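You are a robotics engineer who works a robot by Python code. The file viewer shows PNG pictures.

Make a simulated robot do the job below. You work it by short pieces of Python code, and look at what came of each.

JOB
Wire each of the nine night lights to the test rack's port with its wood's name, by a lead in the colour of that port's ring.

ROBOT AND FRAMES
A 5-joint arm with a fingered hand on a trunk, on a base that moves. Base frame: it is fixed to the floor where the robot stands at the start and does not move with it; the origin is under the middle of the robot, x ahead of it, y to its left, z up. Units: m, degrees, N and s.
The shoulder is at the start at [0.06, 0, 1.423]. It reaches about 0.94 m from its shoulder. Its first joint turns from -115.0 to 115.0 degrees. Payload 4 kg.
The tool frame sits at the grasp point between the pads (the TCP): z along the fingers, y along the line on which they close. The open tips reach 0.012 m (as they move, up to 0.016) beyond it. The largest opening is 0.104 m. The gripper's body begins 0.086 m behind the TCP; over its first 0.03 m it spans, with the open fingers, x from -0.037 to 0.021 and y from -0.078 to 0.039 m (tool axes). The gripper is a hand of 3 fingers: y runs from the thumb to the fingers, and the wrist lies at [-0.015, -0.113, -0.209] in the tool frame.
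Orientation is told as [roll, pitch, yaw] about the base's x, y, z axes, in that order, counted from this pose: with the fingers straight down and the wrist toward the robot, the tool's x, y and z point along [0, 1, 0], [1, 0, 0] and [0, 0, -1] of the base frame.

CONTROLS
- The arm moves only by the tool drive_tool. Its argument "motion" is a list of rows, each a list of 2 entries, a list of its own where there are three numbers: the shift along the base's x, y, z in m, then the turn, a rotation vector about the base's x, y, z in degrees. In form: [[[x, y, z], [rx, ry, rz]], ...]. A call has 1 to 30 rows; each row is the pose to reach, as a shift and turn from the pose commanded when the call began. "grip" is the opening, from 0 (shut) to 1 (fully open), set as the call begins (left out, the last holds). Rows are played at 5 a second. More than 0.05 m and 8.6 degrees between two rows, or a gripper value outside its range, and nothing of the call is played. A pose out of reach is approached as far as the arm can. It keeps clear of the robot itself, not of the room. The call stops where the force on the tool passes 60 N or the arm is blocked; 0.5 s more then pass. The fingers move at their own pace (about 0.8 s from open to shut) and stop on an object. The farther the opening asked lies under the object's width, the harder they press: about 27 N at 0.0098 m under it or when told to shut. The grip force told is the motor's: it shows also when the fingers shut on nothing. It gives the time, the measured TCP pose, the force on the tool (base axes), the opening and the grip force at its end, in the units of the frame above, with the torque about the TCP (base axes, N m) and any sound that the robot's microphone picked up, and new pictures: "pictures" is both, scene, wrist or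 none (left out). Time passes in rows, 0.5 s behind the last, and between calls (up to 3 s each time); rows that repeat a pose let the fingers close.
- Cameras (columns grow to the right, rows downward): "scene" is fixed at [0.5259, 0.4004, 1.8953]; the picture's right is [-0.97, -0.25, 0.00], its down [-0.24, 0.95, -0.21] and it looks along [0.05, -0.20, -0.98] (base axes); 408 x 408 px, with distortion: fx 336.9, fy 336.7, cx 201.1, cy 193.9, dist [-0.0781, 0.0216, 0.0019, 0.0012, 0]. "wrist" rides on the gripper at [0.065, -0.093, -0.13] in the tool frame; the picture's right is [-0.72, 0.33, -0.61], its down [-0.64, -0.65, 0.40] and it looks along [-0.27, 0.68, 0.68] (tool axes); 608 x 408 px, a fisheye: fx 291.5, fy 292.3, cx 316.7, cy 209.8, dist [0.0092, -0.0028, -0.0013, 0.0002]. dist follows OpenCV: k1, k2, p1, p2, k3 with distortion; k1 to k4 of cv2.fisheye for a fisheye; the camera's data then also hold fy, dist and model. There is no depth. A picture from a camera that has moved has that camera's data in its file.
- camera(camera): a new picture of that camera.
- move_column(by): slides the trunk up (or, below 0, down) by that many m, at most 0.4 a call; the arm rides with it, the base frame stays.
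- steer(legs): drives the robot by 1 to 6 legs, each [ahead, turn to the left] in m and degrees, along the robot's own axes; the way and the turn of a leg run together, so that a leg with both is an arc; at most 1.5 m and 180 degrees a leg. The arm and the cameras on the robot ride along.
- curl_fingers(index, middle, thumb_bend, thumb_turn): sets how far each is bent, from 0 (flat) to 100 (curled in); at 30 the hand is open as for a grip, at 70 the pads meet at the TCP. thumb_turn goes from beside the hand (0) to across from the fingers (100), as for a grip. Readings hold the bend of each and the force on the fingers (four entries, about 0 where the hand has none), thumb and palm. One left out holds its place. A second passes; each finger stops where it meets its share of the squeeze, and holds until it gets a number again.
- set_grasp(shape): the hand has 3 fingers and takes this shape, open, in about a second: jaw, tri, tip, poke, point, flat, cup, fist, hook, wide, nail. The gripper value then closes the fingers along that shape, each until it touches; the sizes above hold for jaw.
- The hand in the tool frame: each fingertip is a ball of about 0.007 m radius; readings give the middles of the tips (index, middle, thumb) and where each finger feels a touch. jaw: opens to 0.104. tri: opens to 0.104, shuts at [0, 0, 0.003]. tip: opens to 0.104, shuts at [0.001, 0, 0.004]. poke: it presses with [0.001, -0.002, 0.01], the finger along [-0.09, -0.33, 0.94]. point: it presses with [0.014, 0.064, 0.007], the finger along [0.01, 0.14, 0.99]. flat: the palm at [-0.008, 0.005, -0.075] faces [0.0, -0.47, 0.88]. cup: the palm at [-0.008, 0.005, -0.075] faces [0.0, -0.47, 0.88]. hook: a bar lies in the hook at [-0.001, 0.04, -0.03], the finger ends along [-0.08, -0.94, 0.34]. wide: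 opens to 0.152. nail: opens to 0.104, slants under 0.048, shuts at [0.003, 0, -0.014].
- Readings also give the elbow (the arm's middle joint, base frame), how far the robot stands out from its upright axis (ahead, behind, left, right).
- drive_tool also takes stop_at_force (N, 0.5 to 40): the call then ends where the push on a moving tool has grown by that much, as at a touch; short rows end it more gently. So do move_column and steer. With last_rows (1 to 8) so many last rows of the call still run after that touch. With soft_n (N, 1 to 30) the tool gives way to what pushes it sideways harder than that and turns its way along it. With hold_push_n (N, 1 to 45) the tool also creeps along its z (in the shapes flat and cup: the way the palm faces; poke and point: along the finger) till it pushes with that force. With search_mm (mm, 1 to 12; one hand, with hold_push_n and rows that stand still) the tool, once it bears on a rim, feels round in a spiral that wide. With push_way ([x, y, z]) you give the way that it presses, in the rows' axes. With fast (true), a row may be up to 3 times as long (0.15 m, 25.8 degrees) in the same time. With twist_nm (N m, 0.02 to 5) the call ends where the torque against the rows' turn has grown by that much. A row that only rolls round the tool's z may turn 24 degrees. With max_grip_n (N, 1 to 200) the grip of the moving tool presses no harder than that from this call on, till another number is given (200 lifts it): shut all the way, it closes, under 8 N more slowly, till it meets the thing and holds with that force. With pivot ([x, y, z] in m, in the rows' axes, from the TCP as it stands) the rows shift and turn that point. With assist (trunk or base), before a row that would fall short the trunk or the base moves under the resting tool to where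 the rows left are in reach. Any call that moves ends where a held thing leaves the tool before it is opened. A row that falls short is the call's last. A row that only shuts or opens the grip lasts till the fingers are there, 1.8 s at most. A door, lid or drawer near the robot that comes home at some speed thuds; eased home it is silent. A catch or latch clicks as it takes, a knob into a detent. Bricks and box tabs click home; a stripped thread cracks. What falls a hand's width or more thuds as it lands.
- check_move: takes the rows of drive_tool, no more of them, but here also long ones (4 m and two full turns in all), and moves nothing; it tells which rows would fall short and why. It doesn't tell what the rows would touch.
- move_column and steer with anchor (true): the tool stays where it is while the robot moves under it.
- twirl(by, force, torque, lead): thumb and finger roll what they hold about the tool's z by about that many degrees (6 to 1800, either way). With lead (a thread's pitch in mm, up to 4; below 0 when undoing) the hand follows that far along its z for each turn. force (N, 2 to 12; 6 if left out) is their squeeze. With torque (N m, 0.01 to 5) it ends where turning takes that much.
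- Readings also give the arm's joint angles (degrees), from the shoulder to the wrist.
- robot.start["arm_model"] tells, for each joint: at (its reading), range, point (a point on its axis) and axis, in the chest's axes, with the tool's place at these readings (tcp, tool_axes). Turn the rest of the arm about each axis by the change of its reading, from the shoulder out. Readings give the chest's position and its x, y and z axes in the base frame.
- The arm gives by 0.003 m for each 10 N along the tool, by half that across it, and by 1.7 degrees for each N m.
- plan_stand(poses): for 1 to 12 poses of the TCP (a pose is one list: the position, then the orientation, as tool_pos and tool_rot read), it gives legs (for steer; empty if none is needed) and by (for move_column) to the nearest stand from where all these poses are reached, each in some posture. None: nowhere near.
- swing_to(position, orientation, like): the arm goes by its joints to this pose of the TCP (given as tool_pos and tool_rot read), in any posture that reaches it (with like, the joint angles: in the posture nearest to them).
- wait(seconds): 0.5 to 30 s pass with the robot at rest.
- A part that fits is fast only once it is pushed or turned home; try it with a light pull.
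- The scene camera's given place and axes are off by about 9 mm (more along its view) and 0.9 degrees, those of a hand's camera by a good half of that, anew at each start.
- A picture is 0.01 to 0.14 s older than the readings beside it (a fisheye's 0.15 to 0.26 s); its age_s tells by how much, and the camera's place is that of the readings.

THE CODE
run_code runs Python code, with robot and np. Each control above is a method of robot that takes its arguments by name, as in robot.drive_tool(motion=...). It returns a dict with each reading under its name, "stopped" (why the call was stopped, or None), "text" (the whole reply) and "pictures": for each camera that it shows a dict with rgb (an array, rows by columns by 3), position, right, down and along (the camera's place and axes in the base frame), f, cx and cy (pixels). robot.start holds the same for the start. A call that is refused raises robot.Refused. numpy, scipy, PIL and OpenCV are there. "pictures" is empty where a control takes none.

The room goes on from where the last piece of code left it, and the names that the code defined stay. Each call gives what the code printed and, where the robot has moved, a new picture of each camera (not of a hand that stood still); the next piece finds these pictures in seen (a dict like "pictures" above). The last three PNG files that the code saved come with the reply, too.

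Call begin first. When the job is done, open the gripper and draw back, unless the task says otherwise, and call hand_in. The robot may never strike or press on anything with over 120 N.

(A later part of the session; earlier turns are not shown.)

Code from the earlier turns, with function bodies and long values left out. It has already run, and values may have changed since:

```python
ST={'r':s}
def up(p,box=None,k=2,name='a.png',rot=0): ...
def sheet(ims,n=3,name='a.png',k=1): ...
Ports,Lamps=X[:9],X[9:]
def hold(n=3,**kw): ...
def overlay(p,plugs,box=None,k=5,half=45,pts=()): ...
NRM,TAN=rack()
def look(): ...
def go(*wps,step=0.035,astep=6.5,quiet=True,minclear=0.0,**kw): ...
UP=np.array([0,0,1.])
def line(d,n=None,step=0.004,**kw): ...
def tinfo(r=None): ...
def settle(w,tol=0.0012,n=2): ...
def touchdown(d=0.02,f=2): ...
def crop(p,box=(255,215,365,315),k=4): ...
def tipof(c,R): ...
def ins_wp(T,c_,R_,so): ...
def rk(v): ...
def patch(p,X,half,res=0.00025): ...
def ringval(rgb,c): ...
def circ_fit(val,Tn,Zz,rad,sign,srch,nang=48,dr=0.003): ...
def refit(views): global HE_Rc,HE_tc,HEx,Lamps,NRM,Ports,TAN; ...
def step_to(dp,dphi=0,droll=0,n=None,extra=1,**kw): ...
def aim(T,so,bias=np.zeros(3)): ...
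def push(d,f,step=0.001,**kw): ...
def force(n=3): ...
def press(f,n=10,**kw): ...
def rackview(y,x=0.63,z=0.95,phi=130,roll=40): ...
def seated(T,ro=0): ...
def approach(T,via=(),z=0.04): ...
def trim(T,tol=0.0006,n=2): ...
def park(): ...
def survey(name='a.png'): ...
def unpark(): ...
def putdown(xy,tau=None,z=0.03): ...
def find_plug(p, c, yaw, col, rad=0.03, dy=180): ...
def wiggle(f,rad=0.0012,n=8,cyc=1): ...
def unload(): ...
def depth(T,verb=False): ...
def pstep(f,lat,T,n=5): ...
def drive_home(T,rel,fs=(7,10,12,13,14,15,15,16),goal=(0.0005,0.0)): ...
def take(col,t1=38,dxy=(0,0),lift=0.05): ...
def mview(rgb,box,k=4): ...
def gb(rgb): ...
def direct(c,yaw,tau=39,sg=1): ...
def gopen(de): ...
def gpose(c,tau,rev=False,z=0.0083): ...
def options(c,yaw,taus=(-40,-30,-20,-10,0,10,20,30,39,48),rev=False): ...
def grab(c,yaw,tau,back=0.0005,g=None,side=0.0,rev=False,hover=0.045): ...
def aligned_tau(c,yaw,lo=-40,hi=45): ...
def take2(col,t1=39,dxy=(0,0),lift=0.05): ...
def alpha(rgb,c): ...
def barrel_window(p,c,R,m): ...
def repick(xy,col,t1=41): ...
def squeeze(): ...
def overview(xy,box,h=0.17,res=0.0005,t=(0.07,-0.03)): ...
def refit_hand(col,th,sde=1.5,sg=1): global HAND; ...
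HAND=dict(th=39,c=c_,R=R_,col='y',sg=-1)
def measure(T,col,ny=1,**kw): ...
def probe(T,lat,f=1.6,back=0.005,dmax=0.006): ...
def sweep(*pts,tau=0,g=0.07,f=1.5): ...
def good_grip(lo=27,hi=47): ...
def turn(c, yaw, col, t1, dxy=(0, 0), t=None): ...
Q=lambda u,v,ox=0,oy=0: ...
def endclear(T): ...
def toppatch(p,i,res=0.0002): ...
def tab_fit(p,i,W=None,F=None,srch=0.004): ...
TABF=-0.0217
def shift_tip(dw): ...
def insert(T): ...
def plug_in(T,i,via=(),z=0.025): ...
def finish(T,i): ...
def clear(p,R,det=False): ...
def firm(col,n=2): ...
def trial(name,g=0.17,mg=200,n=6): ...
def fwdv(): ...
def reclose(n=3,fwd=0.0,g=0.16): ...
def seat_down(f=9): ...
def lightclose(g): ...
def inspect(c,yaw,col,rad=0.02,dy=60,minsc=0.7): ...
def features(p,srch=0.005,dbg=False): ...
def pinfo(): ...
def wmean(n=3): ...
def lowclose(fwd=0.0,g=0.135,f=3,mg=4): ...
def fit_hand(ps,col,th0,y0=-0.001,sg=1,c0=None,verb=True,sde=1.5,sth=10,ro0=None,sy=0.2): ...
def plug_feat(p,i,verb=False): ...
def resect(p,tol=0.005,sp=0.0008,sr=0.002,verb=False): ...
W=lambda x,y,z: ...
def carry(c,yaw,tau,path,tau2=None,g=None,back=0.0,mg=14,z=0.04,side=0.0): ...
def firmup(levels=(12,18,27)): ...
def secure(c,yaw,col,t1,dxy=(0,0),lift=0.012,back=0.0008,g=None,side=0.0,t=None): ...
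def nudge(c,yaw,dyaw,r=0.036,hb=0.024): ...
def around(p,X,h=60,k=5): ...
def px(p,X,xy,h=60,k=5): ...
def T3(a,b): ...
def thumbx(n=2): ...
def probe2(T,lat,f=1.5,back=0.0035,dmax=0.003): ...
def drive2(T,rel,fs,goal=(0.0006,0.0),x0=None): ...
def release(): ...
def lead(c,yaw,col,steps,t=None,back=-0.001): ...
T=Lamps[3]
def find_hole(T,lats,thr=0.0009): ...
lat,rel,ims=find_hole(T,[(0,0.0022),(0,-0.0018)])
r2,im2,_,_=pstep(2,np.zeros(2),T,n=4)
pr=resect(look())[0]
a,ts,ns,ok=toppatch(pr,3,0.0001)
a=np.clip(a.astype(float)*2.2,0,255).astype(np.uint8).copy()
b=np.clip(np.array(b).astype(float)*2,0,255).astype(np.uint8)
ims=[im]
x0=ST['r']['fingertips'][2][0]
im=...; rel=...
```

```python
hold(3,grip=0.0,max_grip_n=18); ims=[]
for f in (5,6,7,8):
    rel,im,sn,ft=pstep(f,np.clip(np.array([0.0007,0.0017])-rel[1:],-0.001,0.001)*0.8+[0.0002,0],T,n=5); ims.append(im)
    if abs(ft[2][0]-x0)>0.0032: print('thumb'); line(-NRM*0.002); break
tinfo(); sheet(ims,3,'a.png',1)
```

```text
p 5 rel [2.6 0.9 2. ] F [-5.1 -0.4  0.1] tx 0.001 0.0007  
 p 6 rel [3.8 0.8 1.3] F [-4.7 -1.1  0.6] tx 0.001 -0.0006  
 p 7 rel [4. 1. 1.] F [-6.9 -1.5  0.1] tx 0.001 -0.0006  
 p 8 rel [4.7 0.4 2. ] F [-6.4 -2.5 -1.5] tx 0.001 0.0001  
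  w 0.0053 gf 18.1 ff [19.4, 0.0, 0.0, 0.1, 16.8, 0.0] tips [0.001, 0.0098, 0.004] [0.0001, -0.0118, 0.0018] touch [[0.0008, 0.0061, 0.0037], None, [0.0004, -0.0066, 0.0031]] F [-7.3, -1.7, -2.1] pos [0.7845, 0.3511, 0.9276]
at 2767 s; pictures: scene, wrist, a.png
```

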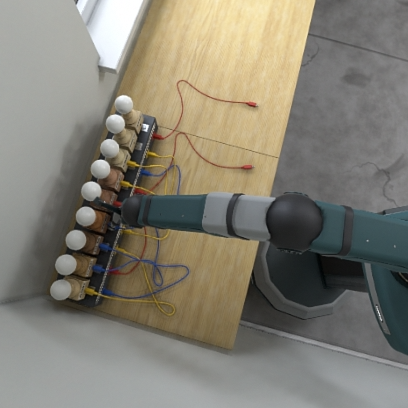

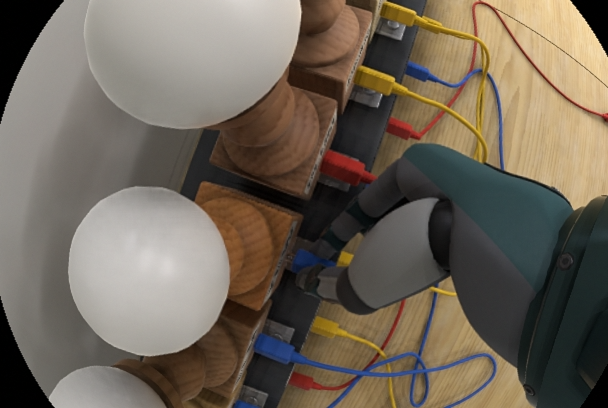

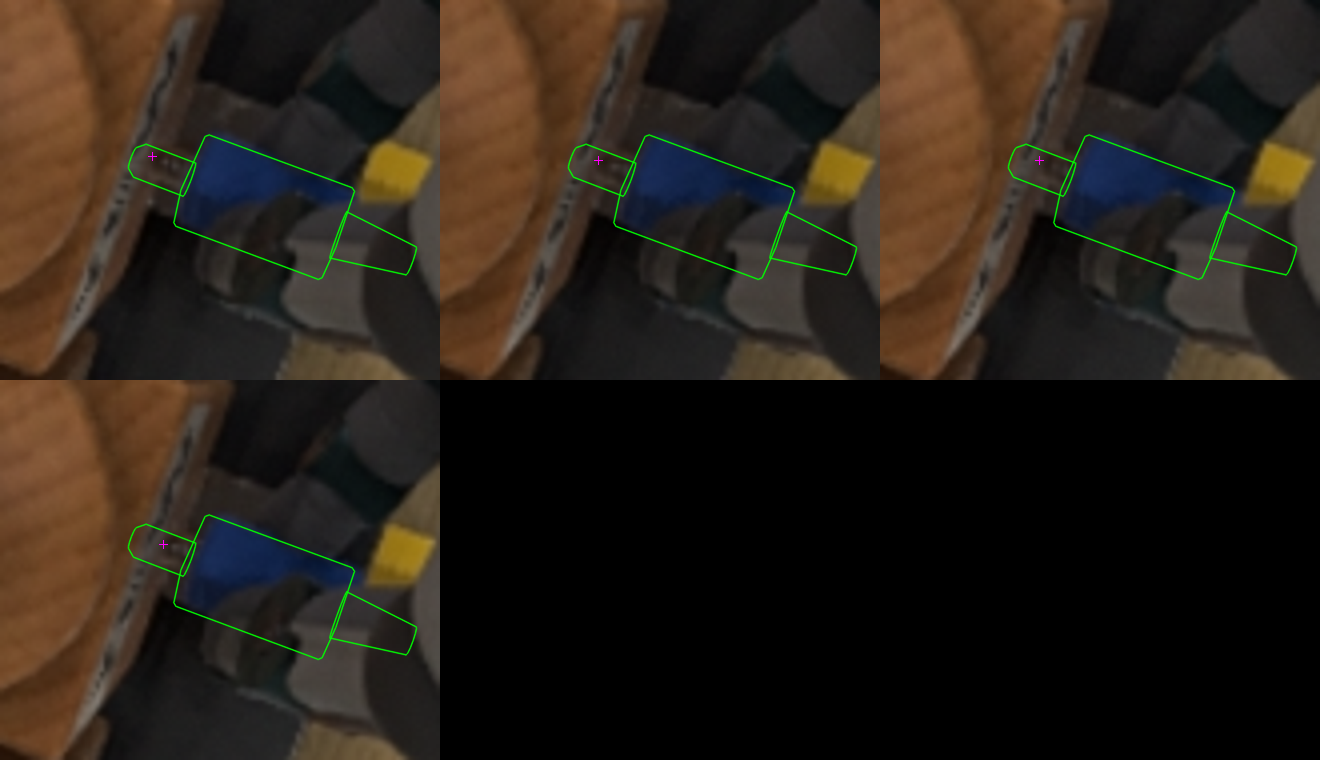

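```python
hold(3,grip=0.0,max_grip_n=24)
st,rel,ims=drive2(T,rel,(10,12,13,14,15,15),goal=(0.0005,0.0014)); print(st,ST['r']['grip_force']); unload(); ims=ims[-5:]
if st=='snap': release(); ims.append(finish(T,12))
sheet(ims,3,'a.png',1)
```

```text
p 10 rel [5.3 0.3 0.9] F [-9.  -2.2 -1.5] tx 0.001 -0.0011  
 p 12 rel [6.9 0.4 1.8] F [-10.9  -2.3  -1.5] tx 0.001 -0.0003  
 p 13 rel [9.7 0.7 1.7] F [-8.9 -3.   0.1] tx 0.001 -0.0003  snap
 p 13 rel [10.9  0.5  1.7] F [-12.   -3.4   1.2] tx 0.001 -0.0003  
snap 24.2
unloaded [-0.7 -0.2 -0.4]
at 2790 s; pictures: scene, wrist, a.png
```

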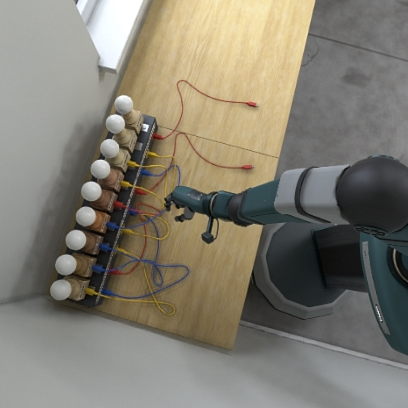

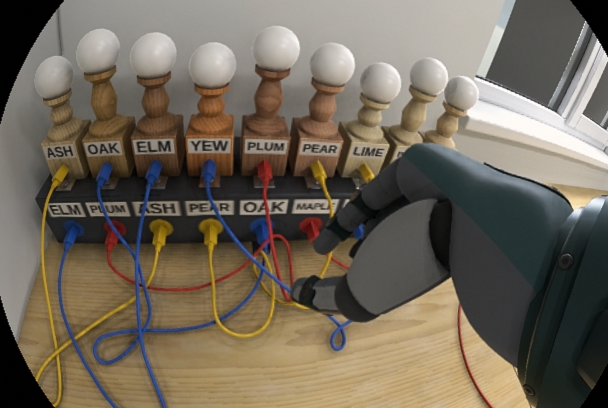

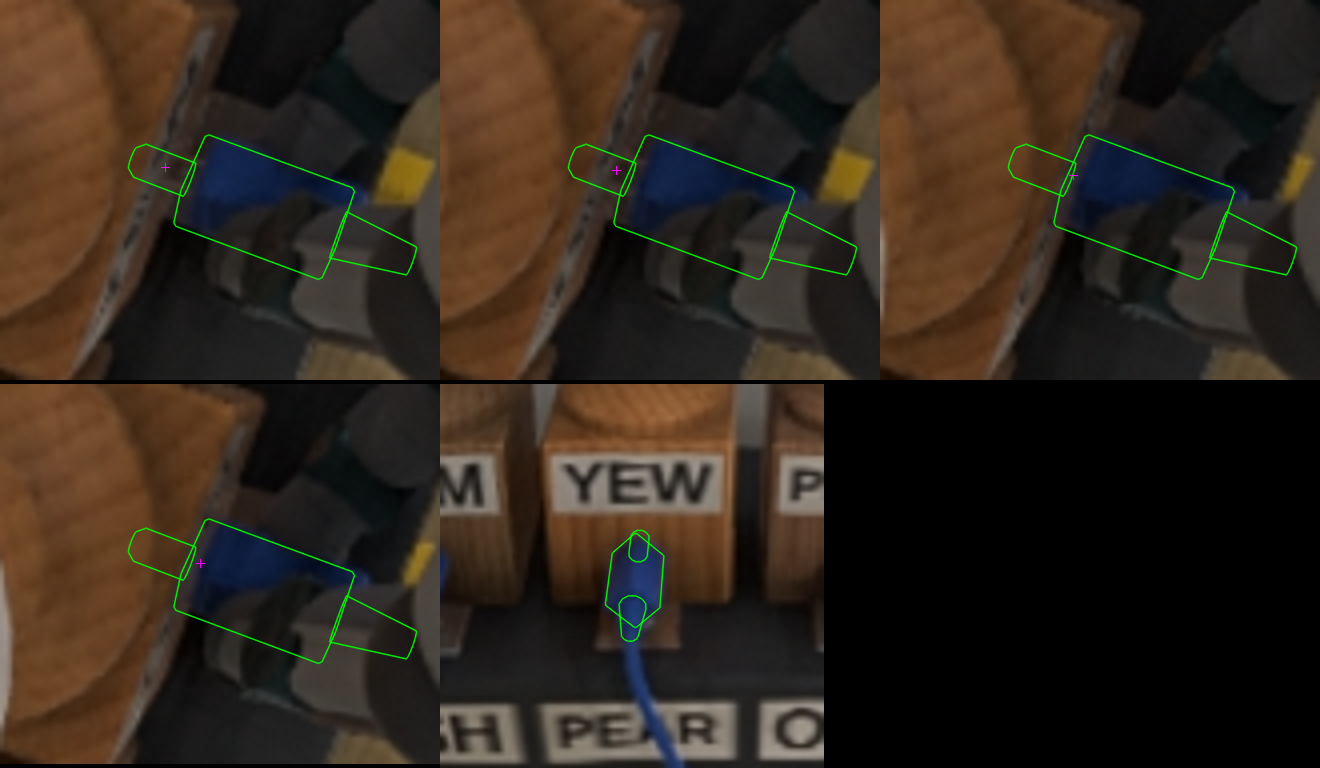

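```python
ps=survey('a.png'); unpark()
img,pr=overview(np.array([0.56,0.0,0]),(0.38,0.80,-0.26,0.28),h=0.16,res=0.0006); up(img,None,1,'b.png')
```

```text
at 2800 s; pictures: scene, wrist, a.png, b.png
```

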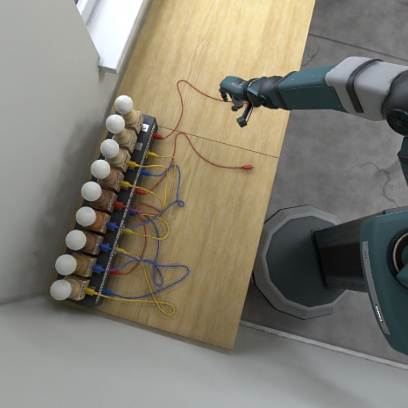

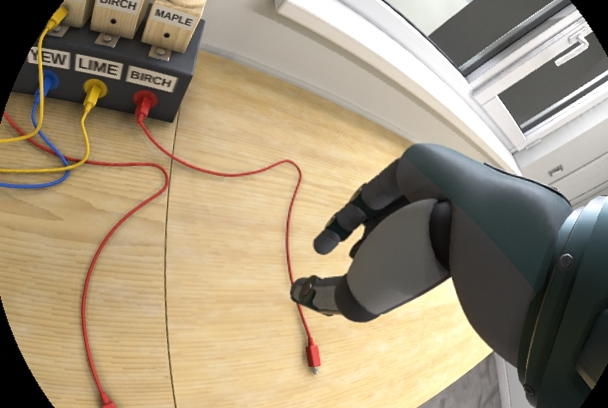

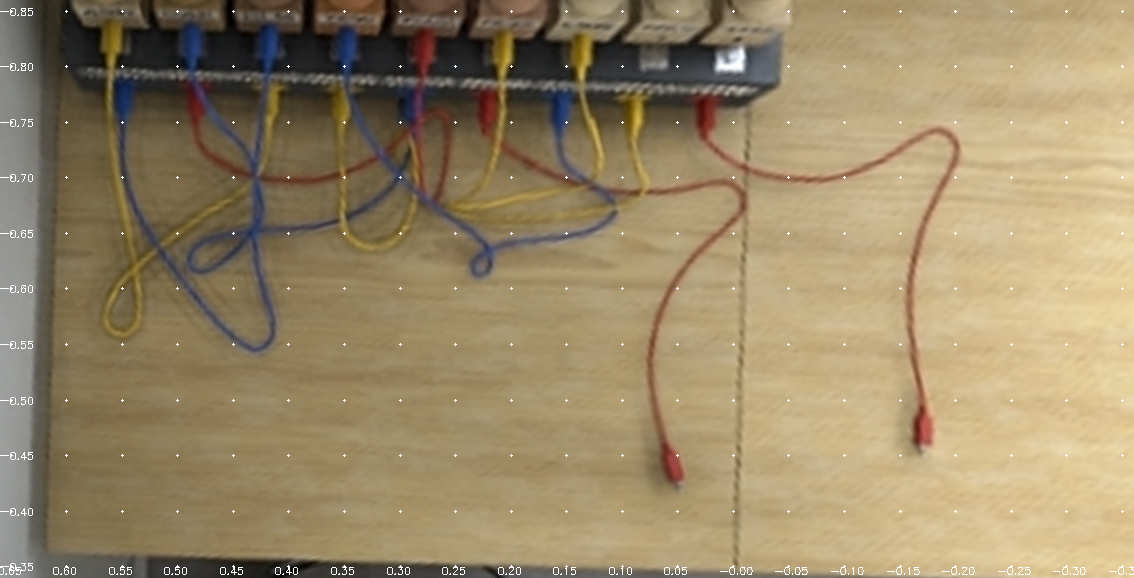

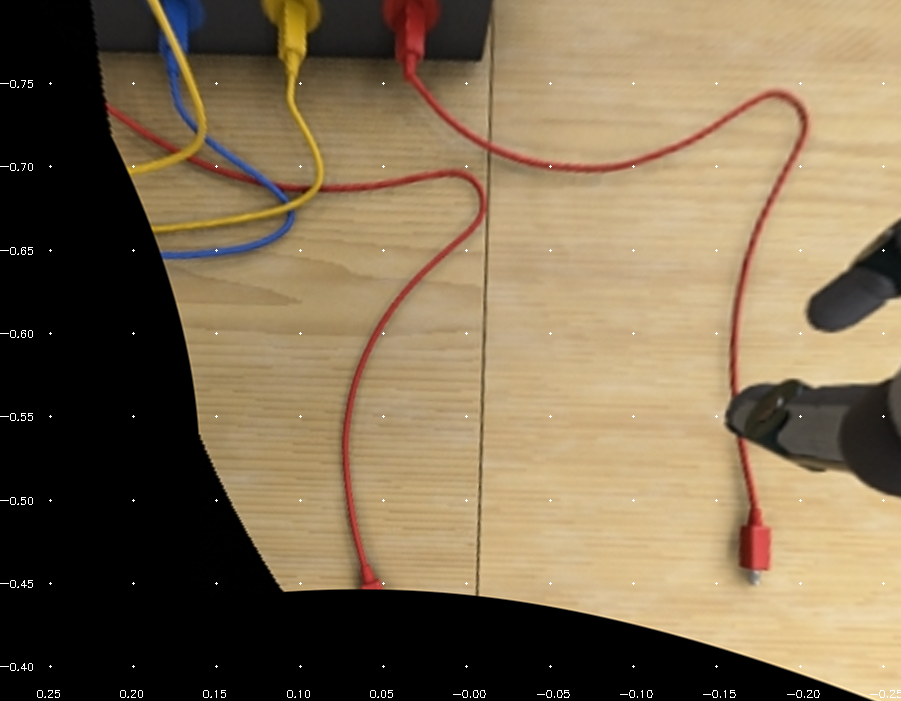

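```python
c,yaw,p=inspect(np.array([0.47,-0.172,0]),178,'r',0.012,25); print(options(c,yaw))
P,ims=carry(c,yaw,41,[(0.48,-0.05),(0.50,0.08),(0.525,0.17)],z=0.035); sheet(ims,3,'a.png',1)
img,pr=overview(np.array([0.56,0.08,0]),(0.40,0.80,-0.18,0.30),h=0.15,res=0.0006); up(img,None,1,'b.png')
```

```text
plug [ 0.4707 -0.1711  0.8257] 179.3 d-psi 226 score 0.93 rms 0.1
[(-40, 94, np.True_, 0.009), (-30, 101, np.True_, 0.01), (-20, 111, np.True_, 0.011), (-10, 124, np.True_, 0.012), (0, 138, np.True_, 0.012), (10, 151, np.True_, 0.012), (20, 164, np.True_, 0.011), (30, 173, np.True_, 0.01), (39, 180, np.True_, 0.009), (48, -175, np.True_, 0.008)]
tau 41 askew 1 touch h 9.7 xy err [-2.2 -0.3] True
  w 0.0088 gf 13.9 ff [12.0, 0.1, 0.0, 0.0, 11.9, 0.1] tips [0.0003, 0.0108, 0.0043] [0.0009, -0.0112, 0.0027] touch [[0.0009, 0.0059, 0.0024], None, [0.0015, -0.006, 0.0027]] F [0.9, 0.6, 0.6] pos [0.4676, -0.1715, 0.841]
  w 0.0085 gf 14.4 ff [12.2, 0.0, 0.0, 0.0, 12.2, 0.0] tips [0.0003, 0.0108, 0.0043] [-0.0002, -0.0109, 0.003] touch [[0.0012, 0.0072, 0.0031], None, [-0.0001, -0.0054, 0.003]] F [-0.6, 0.1, 0.7] pos [0.5231, 0.1699, 0.8444]
at 2831 s; pictures: scene, wrist, a.png, b.png
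```

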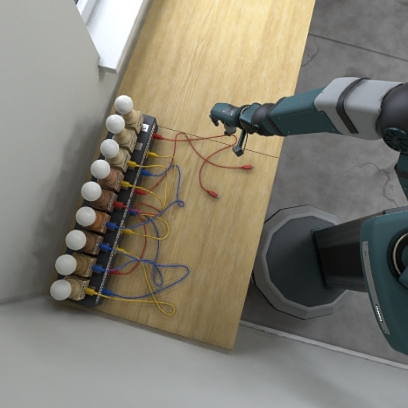

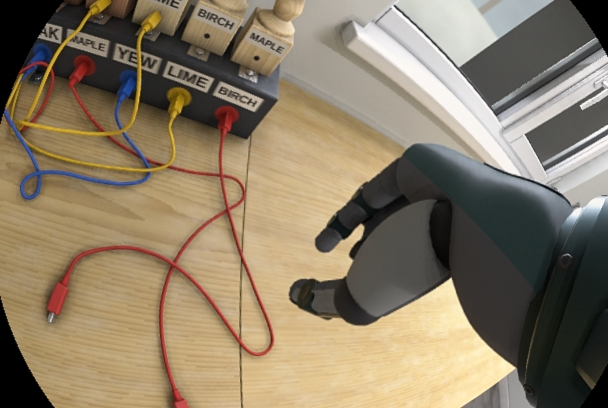

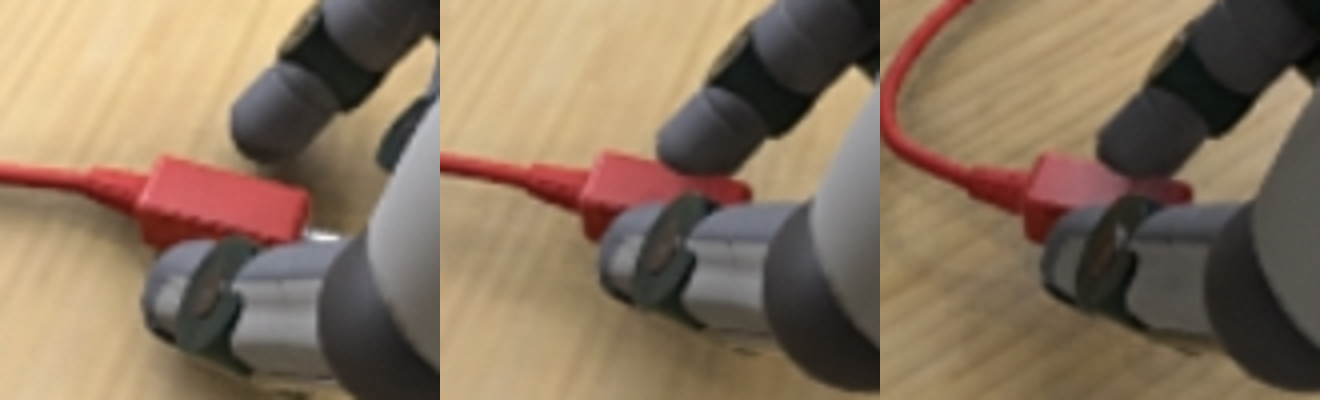

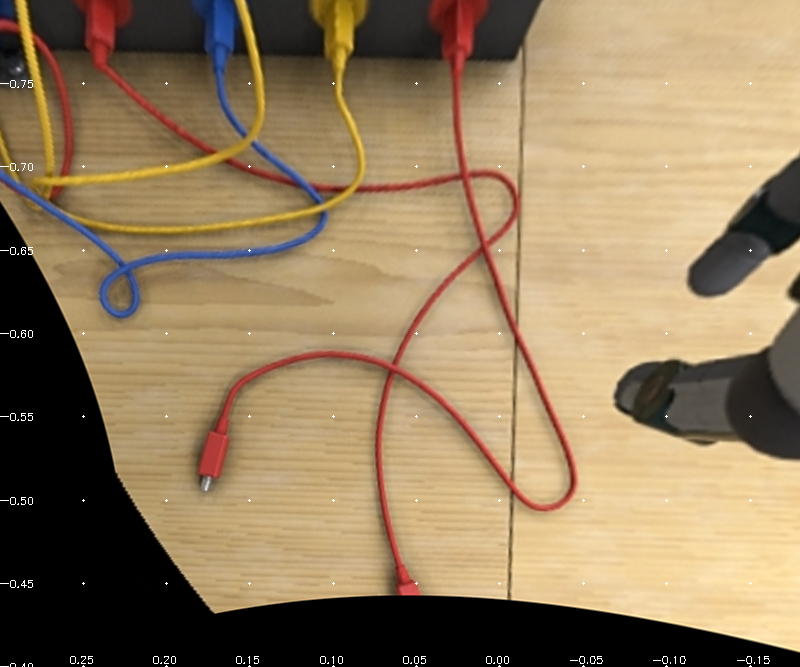

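```python
c,yaw,p=inspect(np.array([0.527,0.172,0]),166,'r',0.012,25)
sweep((0.512,0.153),(0.514,0.175),(0.522,0.195),(0.538,0.207),(0.552,0.212)); hold(2,grip=0.2)
c,yaw,p=inspect(np.array([0.555,0.215,0]),115,'r',0.04,70); print(options(c,yaw)); up(p,None,1.5,'a.png')
```

```text
plug [0.5281 0.1699 0.8257] 165.0 d-psi 177 score 0.97 rms 0.08
sweep h 8.3
plug [0.5738 0.2183 0.8257] 104.4 d-psi 111 score 0.95 rms 0.07
[(-40, -22, np.True_, 0.009), (-30, -15, np.True_, 0.01), (-20, -5, np.True_, 0.011), (-10, 8, np.True_, 0.012), (0, 22, np.True_, 0.012), (10, 36, np.True_, 0.012), (20, 48, np.True_, 0.011), (30, 58, np.True_, 0.01), (39, 65, np.True_, 0.009), (48, 69, np.True_, 0.008)]
at 2849 s; pictures: scene, wrist, a.png
```

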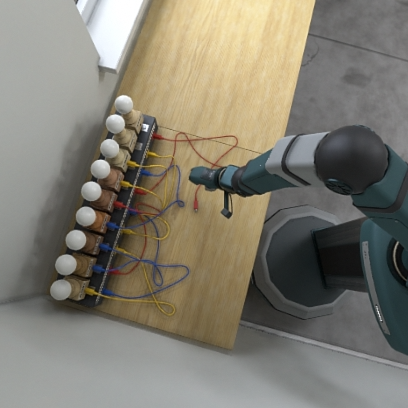

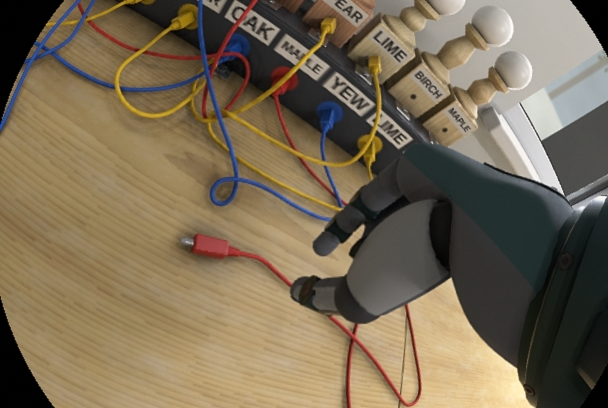

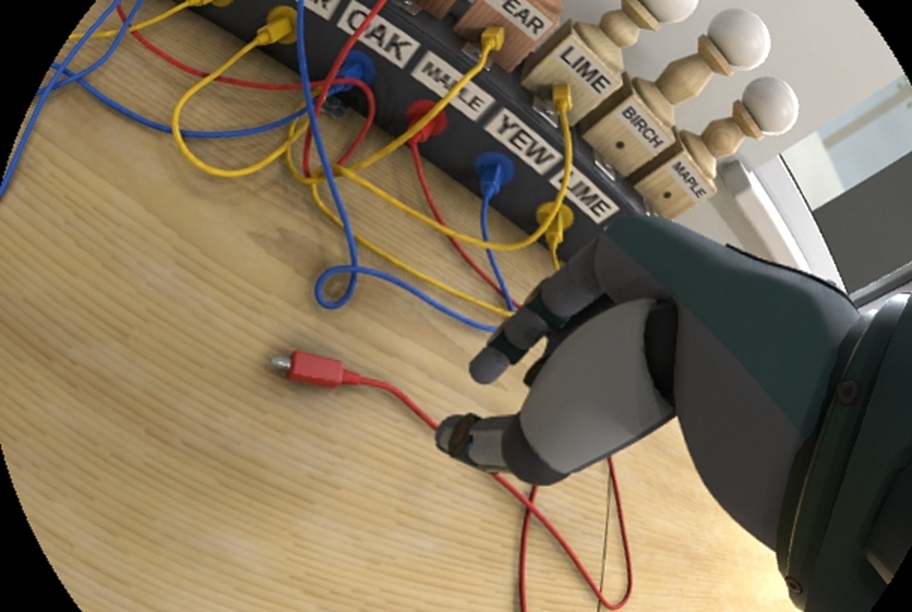

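```python
def firmup(levels=None):
    r=hold(4,grip=0.0,max_grip_n=14)
    if r['grip_force']<9: r=hold(4,grip=0.0,max_grip_n=200)
    ft=r['fingertips']; print('  sq',r['grip_force'],'w',r['width'],'sep',round((ft[0][1]-ft[2][1])*1e3,1),'dx',round((ft[0][0]-ft[2][0])*1e3,1))
ims=secure(c,yaw,'r',41,dxy=(-0.012,-0.008),back=0.0); sheet(ims,3,'a.png',1); endclear(Lamps[7])
```

```text
tau -16.090989510078003 askew 0 touch h 8.1 xy err [-2.2 -0.4] True
light 0.0086 3.2 3.6
in hand th,de,ro [41.  -3.6  1. ] tip [17.3 -2.4 20.7] pinch fwd/up [-2.6 -1.6] rms 0.086 barrel
  sq 12.5 w 0.006 sep 19.5 dx 2.8
in hand th,de,ro [39.2 -1.7  0.9] tip [18.4 -1.6 20.7] pinch fwd/up [-3.4 -1.7] rms 0.092 barrel
  w 0.0063 gf 12.1 ff [12.3, 0.1, 0.0, 0.0, 12.2, 0.0] tips [0.0022, 0.009, 0.004] [0.0012, -0.0123, 0.0024] touch [[0.0012, 0.005, 0.0037], None, [0.0019, -0.0068, 0.0032]] F [-0.2, -0.2, 0.2] pos [0.5585, 0.2088, 0.8427]
[ 40.  71.  64.  15. 101.] {'table': (0.0902, 0), 'rack': (0.0047, 0), 'lamps': (0.0155, 0), 'bulbs': (0.0502, 13), 'wall': (0.4768, 12), 'plugs': (0.0452, 5)}
at 2869 s; pictures: scene, wrist, a.png
```

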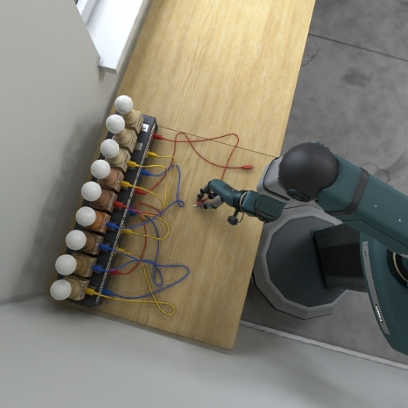

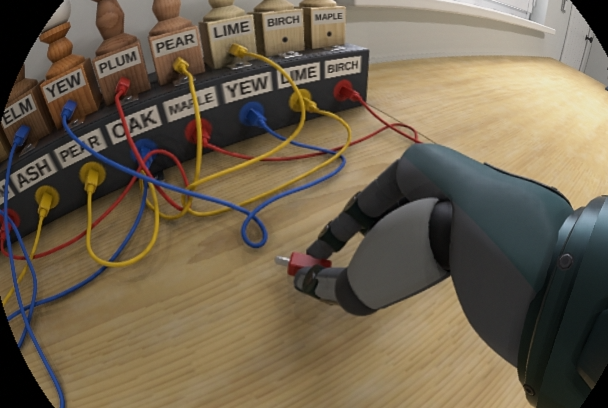

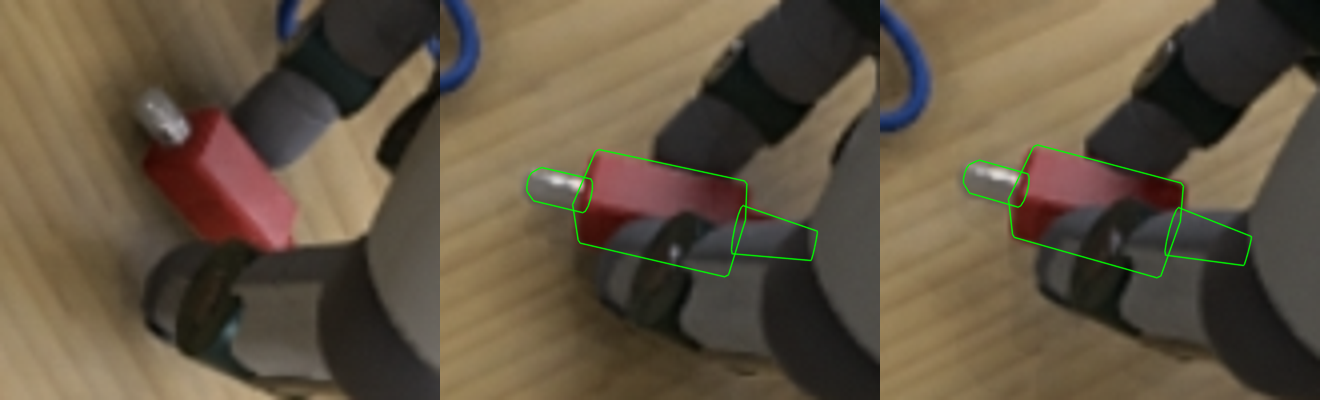

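```python
line(UP*0.025,step=0.008); ims=[refit_hand('r',39)]
go((np.array([0.55,0.15,0.89]),138,70),(np.array([0.59,0.10,0.92]),146,90),step=0.015); ims.append(refit_hand('r',39)); tinfo()
T=Lamps[7]
ims+=approach(T,via=[(np.array([0.66,0.095,0.96]),150,98)],z=0.025); tinfo(); endclear(T)
ims.append(measure(T,'r',ny=3))
rel,im,dx=probe2(T,(0,0.0005)); sheet(ims+[im],3,'a.png',1); up(look(),(255,225,325,289),10,'b.png')
```

```text
in hand th,de,ro [38.6 -2.4  0.9] tip [18.6 -1.8 20.4] pinch fwd/up [-3.4 -1.6] rms 0.135 barrel
in hand th,de,ro [39.5 -1.5  0.4] tip [18.6 -1.6 20.6] pinch fwd/up [-3.5 -1.4] rms 0.106 barrel
  w 0.0063 gf 12.1 ff [12.3, 0.0, 0.0, 0.0, 12.2, 0.0] tips [0.0022, 0.009, 0.004] [0.0012, -0.0123, 0.0024] touch [[0.0006, 0.0052, 0.0044], None, [0.0021, -0.0072, 0.0026]] F [-0.6, -0.3, -0.1] pos [0.5884, 0.0993, 0.9228]
F [ 0.6  0.7 -0.2]
th,de [33.9 -0.8] tip rel [-13.4   0.    0.1] dir [-4.   3.9] feat 5 shift 0.9
th,de [35.3 -1.5] tip rel [-4.9  0.6  0.8] dir [ 1.5 -0.7] feat 3 shift 0.9
  w 0.0056 gf 12.2 ff [11.0, 0.0, 0.0, 0.0, 10.9, 0.1] tips [0.0011, 0.0082, 0.0045] [0.0008, -0.0115, 0.003] touch [[0.0008, 0.0048, 0.0037], None, [0.0012, -0.0071, 0.0026]] F [-1.2, 0.1, -0.5] pos [0.7659, 0.0948, 0.9277]
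[40. 72. 60. 21. 98.] {'table': (0.0909, 0), 'rack': (0.0054, 0), 'lamps': (0.0146, 0), 'bulbs': (0.0433, 13), 'wall': (0.4808, 12), 'plugs': (0.0458, 5)}
th,de [35.5 -1.4] tip rel [-4.8  0.5  0.4] dir [ 1.5 -0.9] feat 3 shift 0.7
probe [0.  0.5] pre [-3.3 -0.3  1. ] -> [-0.1 -0.4  0.6] stop F [ 0.6  0.2 -0.1] tips 0.0032 0.0014
at 2891 s; pictures: scene, wrist, a.png, b.png
```

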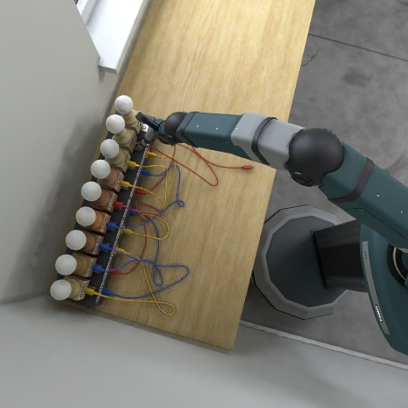

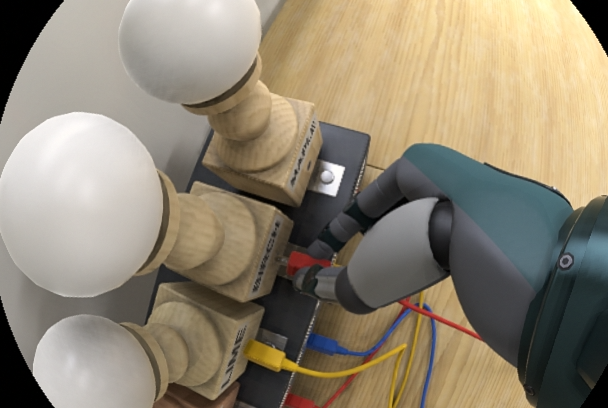

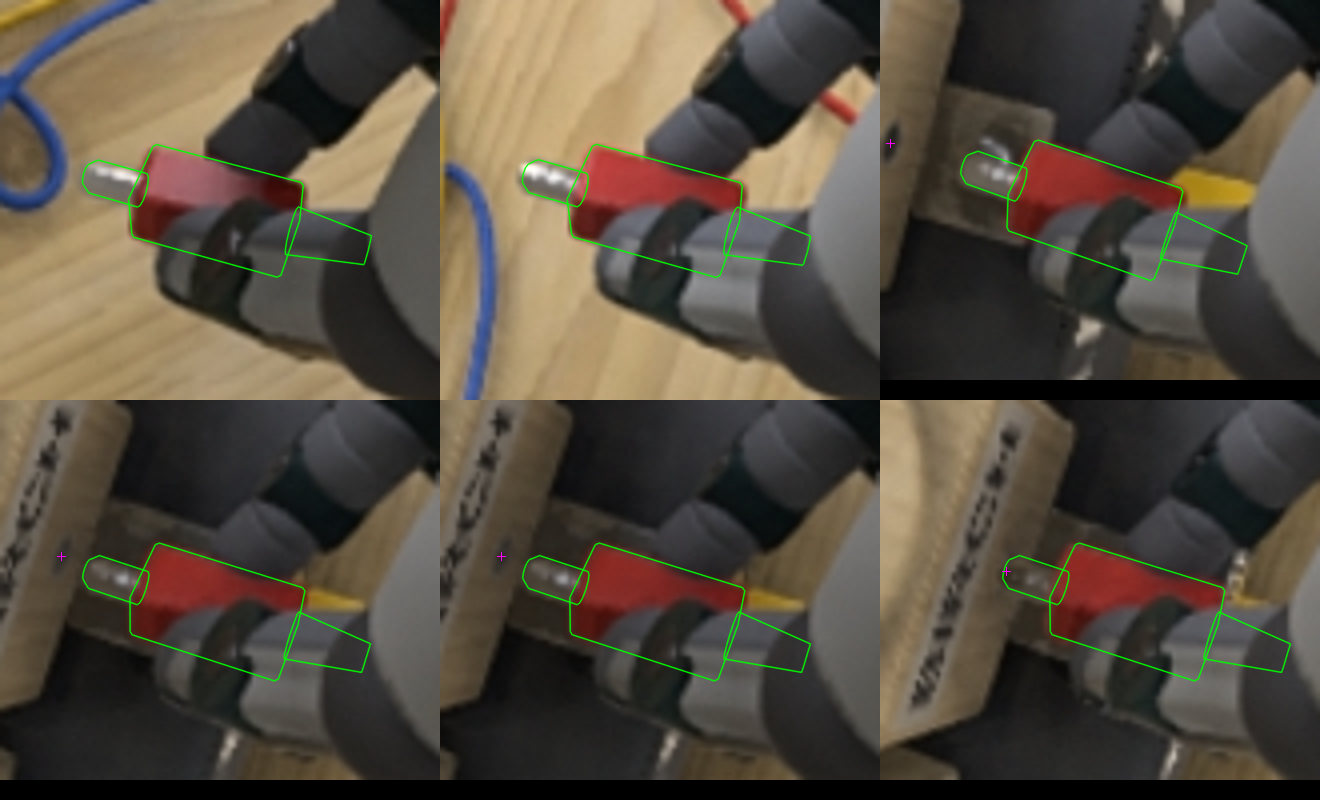

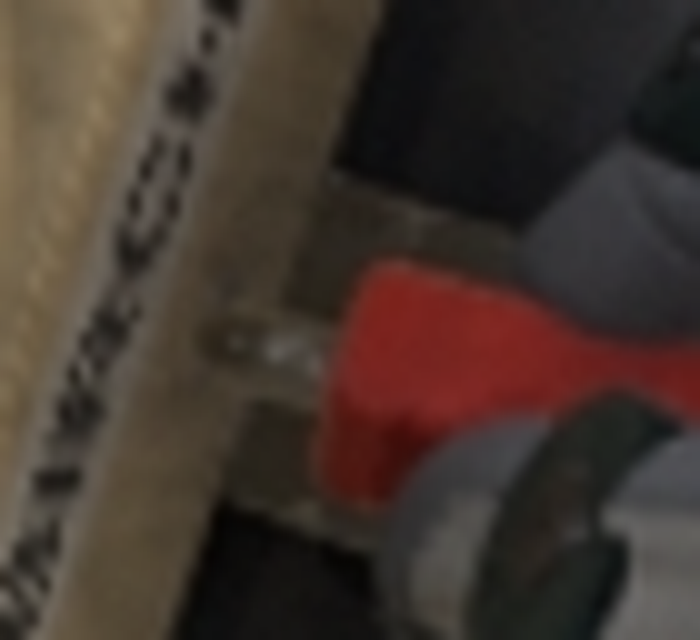

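```python
line(-NRM*0.005,step=0.001); i1=measure(T,'r',ny=3); aim(T,0.005,UP*0.001); i2=measure(T,'r',ny=2)
rel,im,dx=probe2(T,(-0.0003,0.0018)); sheet([i1,i2,im],3,'a.png',1); up(look(),(255,225,325,289),10,'b.png')
```

```text
th,de [35.7 -2.1] tip rel [-5.2  0.1  0.9] dir [ 2.2 -0.8] feat 3 shift 0.6
th,de [35.7 -2.1] tip rel [-4.8 -0.1  0.9] dir [-0.1 -0. ] feat 3 shift 1.2
probe [-0.3  1.8] pre [-3.5  0.2  1.6] -> [ 0.3 -0.4  2. ] stop F [ 0.  -0.5 -0.6] tips 0.001 0.0027
at 2904 s; pictures: scene, wrist, a.png, b.png
```

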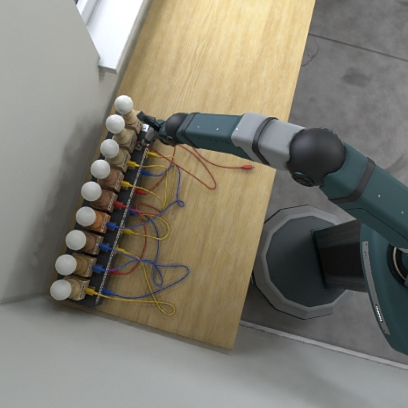

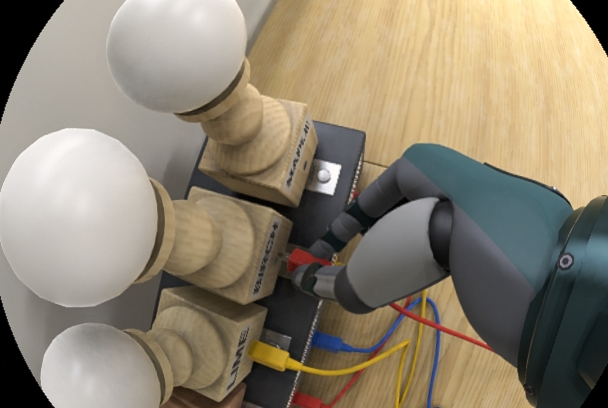

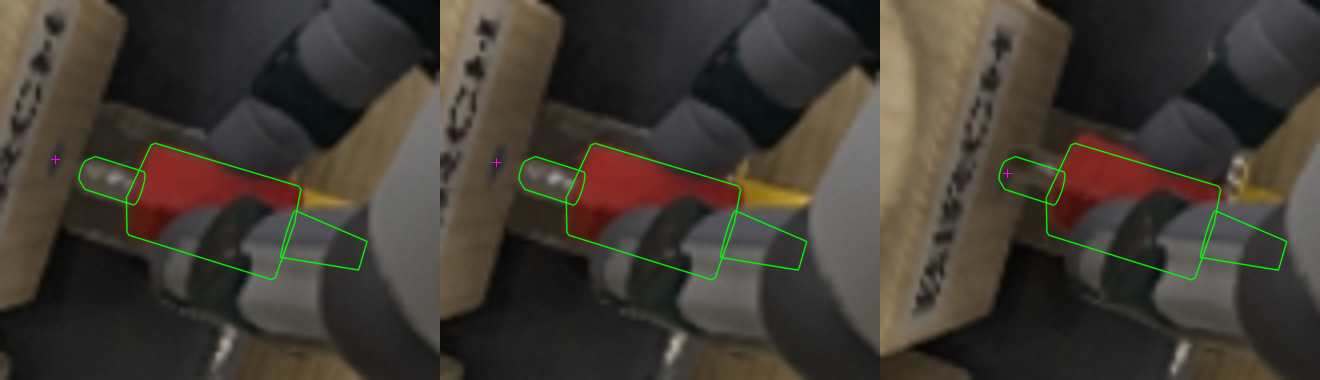

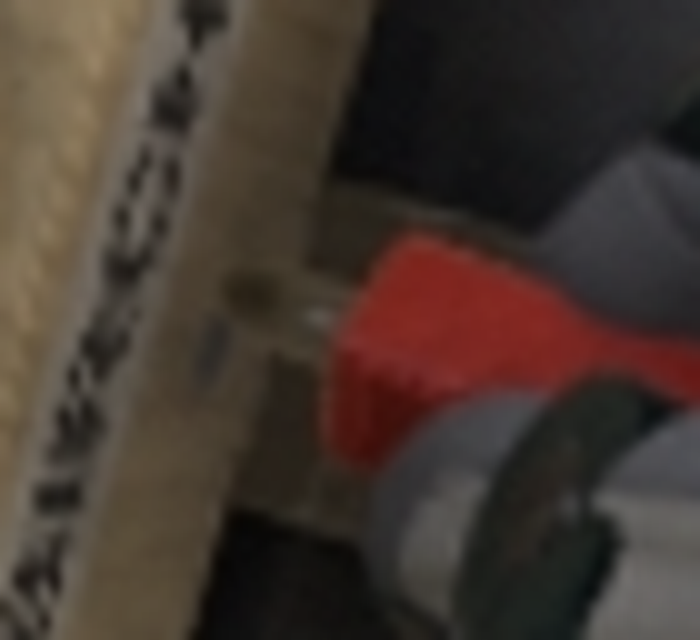

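```python
line(-NRM*0.006,step=0.001); ims=[]
for i in range(6):
    hold(1); ims.append(measure(T,'r')); ft=ST['r']['fingertips']; print(ft[0],ft[2],ST['r']['grip_force'])
sheet(ims,3,'a.png',1)
```

```text
th,de [32.5  0.5] tip rel [-5.8 -3.3  3. ] dir [-4.1  1.1] feat 3 shift 0.8
[0.0015, 0.0084, 0.0055] [0.0029, -0.011, 0.0033] 11.7
th,de [35.6 -1.9] tip rel [-5.8 -1.6  2.7] dir [-0.3  0. ] feat 3 shift 1.1
[0.003, 0.0089, 0.0043] [0.0002, -0.0106, 0.0024] 12.3
th,de [35.7 -1.6] tip rel [-6.4 -1.2  1.8] dir [-0.5 -0.2] feat 3 shift 0.9
[0.0008, 0.0092, 0.0053] [-0.0002, -0.0122, 0.0024] 12.1
th,de [35.4 -1.5] tip rel [-6.4 -1.3  1.7] dir [-0.7 -0. ] feat 3 shift 0.9
[0.0008, 0.0092, 0.0053] [-0.0002, -0.0122, 0.0024] 12.1
th,de [35.5 -1.6] tip rel [-6.5 -1.2  1.9] dir [-0.6 -0.1] feat 3 shift 1.1
[0.0008, 0.0092, 0.0053] [-0.0002, -0.0122, 0.0024] 11.6
th,de [35.2 -1.6] tip rel [-6.5 -1.3  2.2] dir [-0.8  0.2] feat 3 shift 1.0
[0.0008, 0.0092, 0.0053] [-0.0002, -0.0122, 0.0024] 11.9
at 2911 s; pictures: scene, wrist, a.png
```

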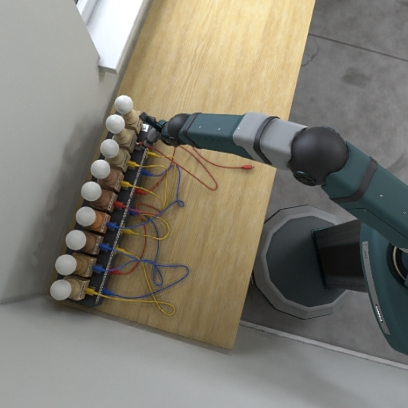

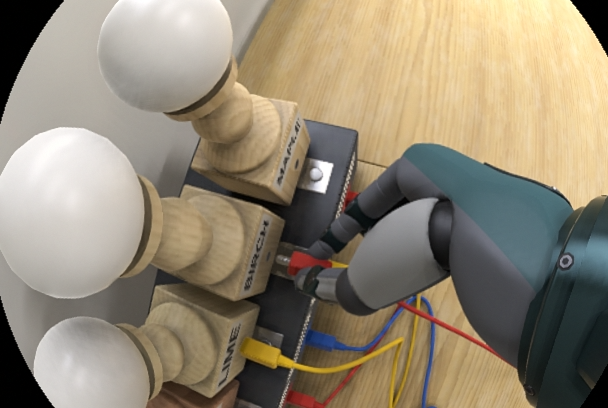

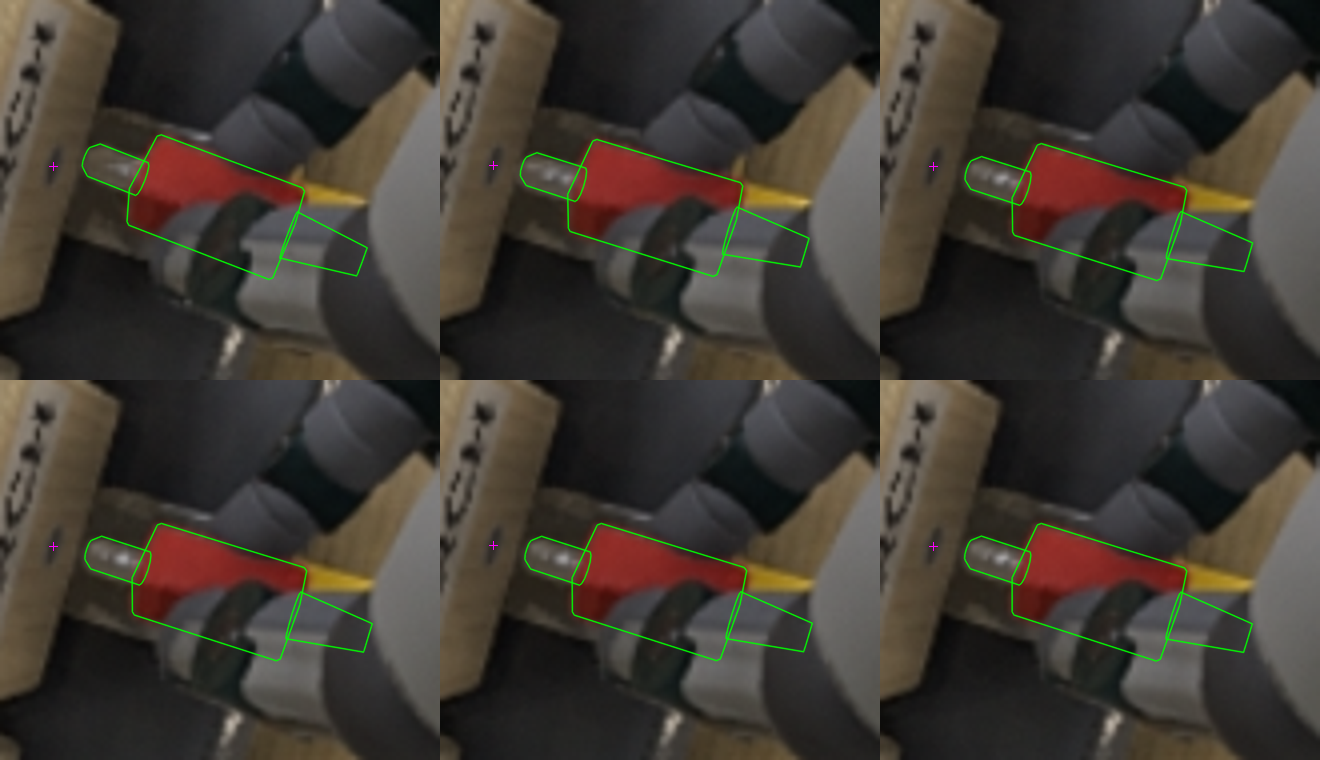

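```python
rel,im,dx=probe2(T,(0.0,-0.0012)); sheet([im],1,'a.png',1); up(look(),(255,225,325,289),10,'b.png')
```

```text
probe [ 0.  -1.2] pre [-4.2  0.1 -1.4] -> [ 1.1 -0.3 -1.4] stop F [ 0.3 -1.   0.1] tips 0.0004 0.0001
at 2920 s; pictures: scene, wrist, a.png, b.png
```

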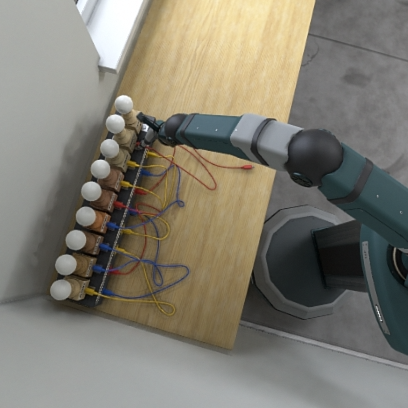

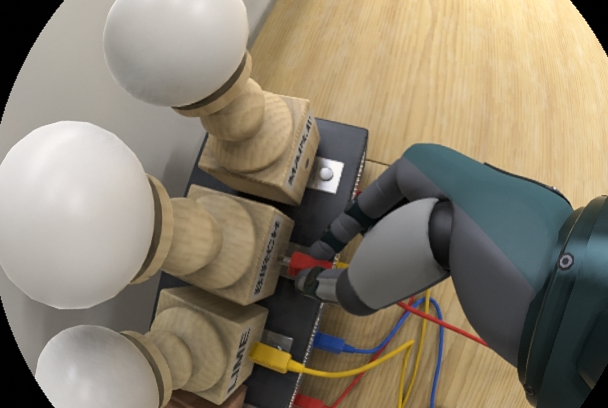

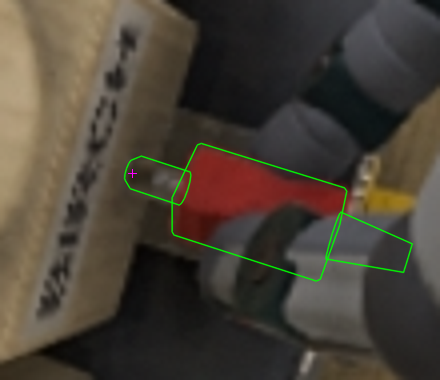

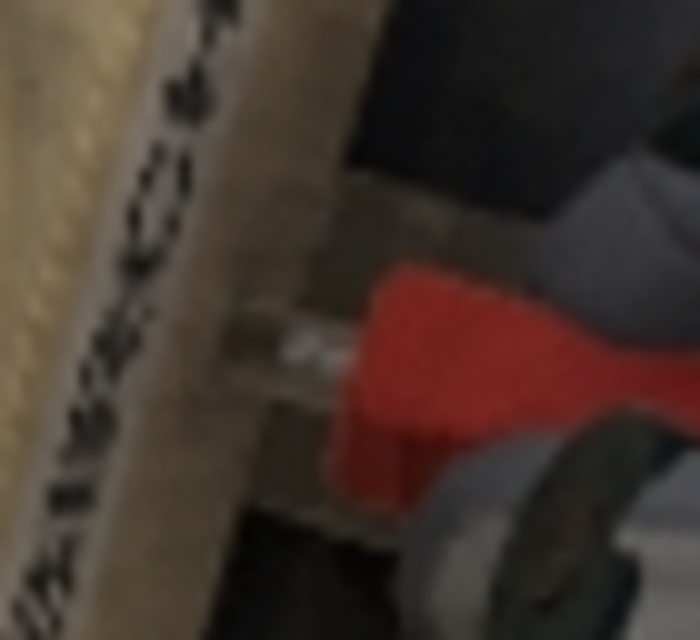

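```python
def truedepth(T):
    keep={k:(v.copy() if hasattr(v,'copy') else v) for k,v in HAND.items()}; im=measure(T,HAND['col']); rel=HAND['rel'].copy(); HAND.update(keep); return rel,im
ims=[truedepth(T)[1]]
for f in (2,2.5):
    rel,im,sn,ft=pstep(f,np.clip(np.array([0.0003,-0.0012])-rel[1:],-0.001,0.001)*0.7,T,n=4); r2,im=truedepth(T); ims.append(im)
    if abs(ft[2][0]-0.0005)>0.0032: print('thumb'); line(-NRM*0.003); break
sheet(ims,3,'a.png',1); up(look(),(255,225,325,289),10,'b.png')
```

```text
th,de [35.4 -1.1] tip rel [ 1.  -0.1 -1.8] dir [-1.1 -0.2] feat 4 shift 0.9
 p 2 rel [ 1.4 -0.3 -1.9] F [-1.2 -0.6 -0.7] tx 0.0006 0.0001  
th,de [35.3 -0.9] tip rel [ 1.9 -0.1 -2. ] dir [-1.3 -0.3] feat 4 shift 1.5
 p 2.5 rel [ 2.2  1.2 -0.8] F [-0.9 -0.2  0.5] tx 0.0018 0.0009  
th,de [34.1  0.3] tip rel [ 1.9  0.1 -0.4] dir [-2.9 -0. ] feat 4 shift 1.0
at 2926 s; pictures: scene, wrist, a.png, b.png
```

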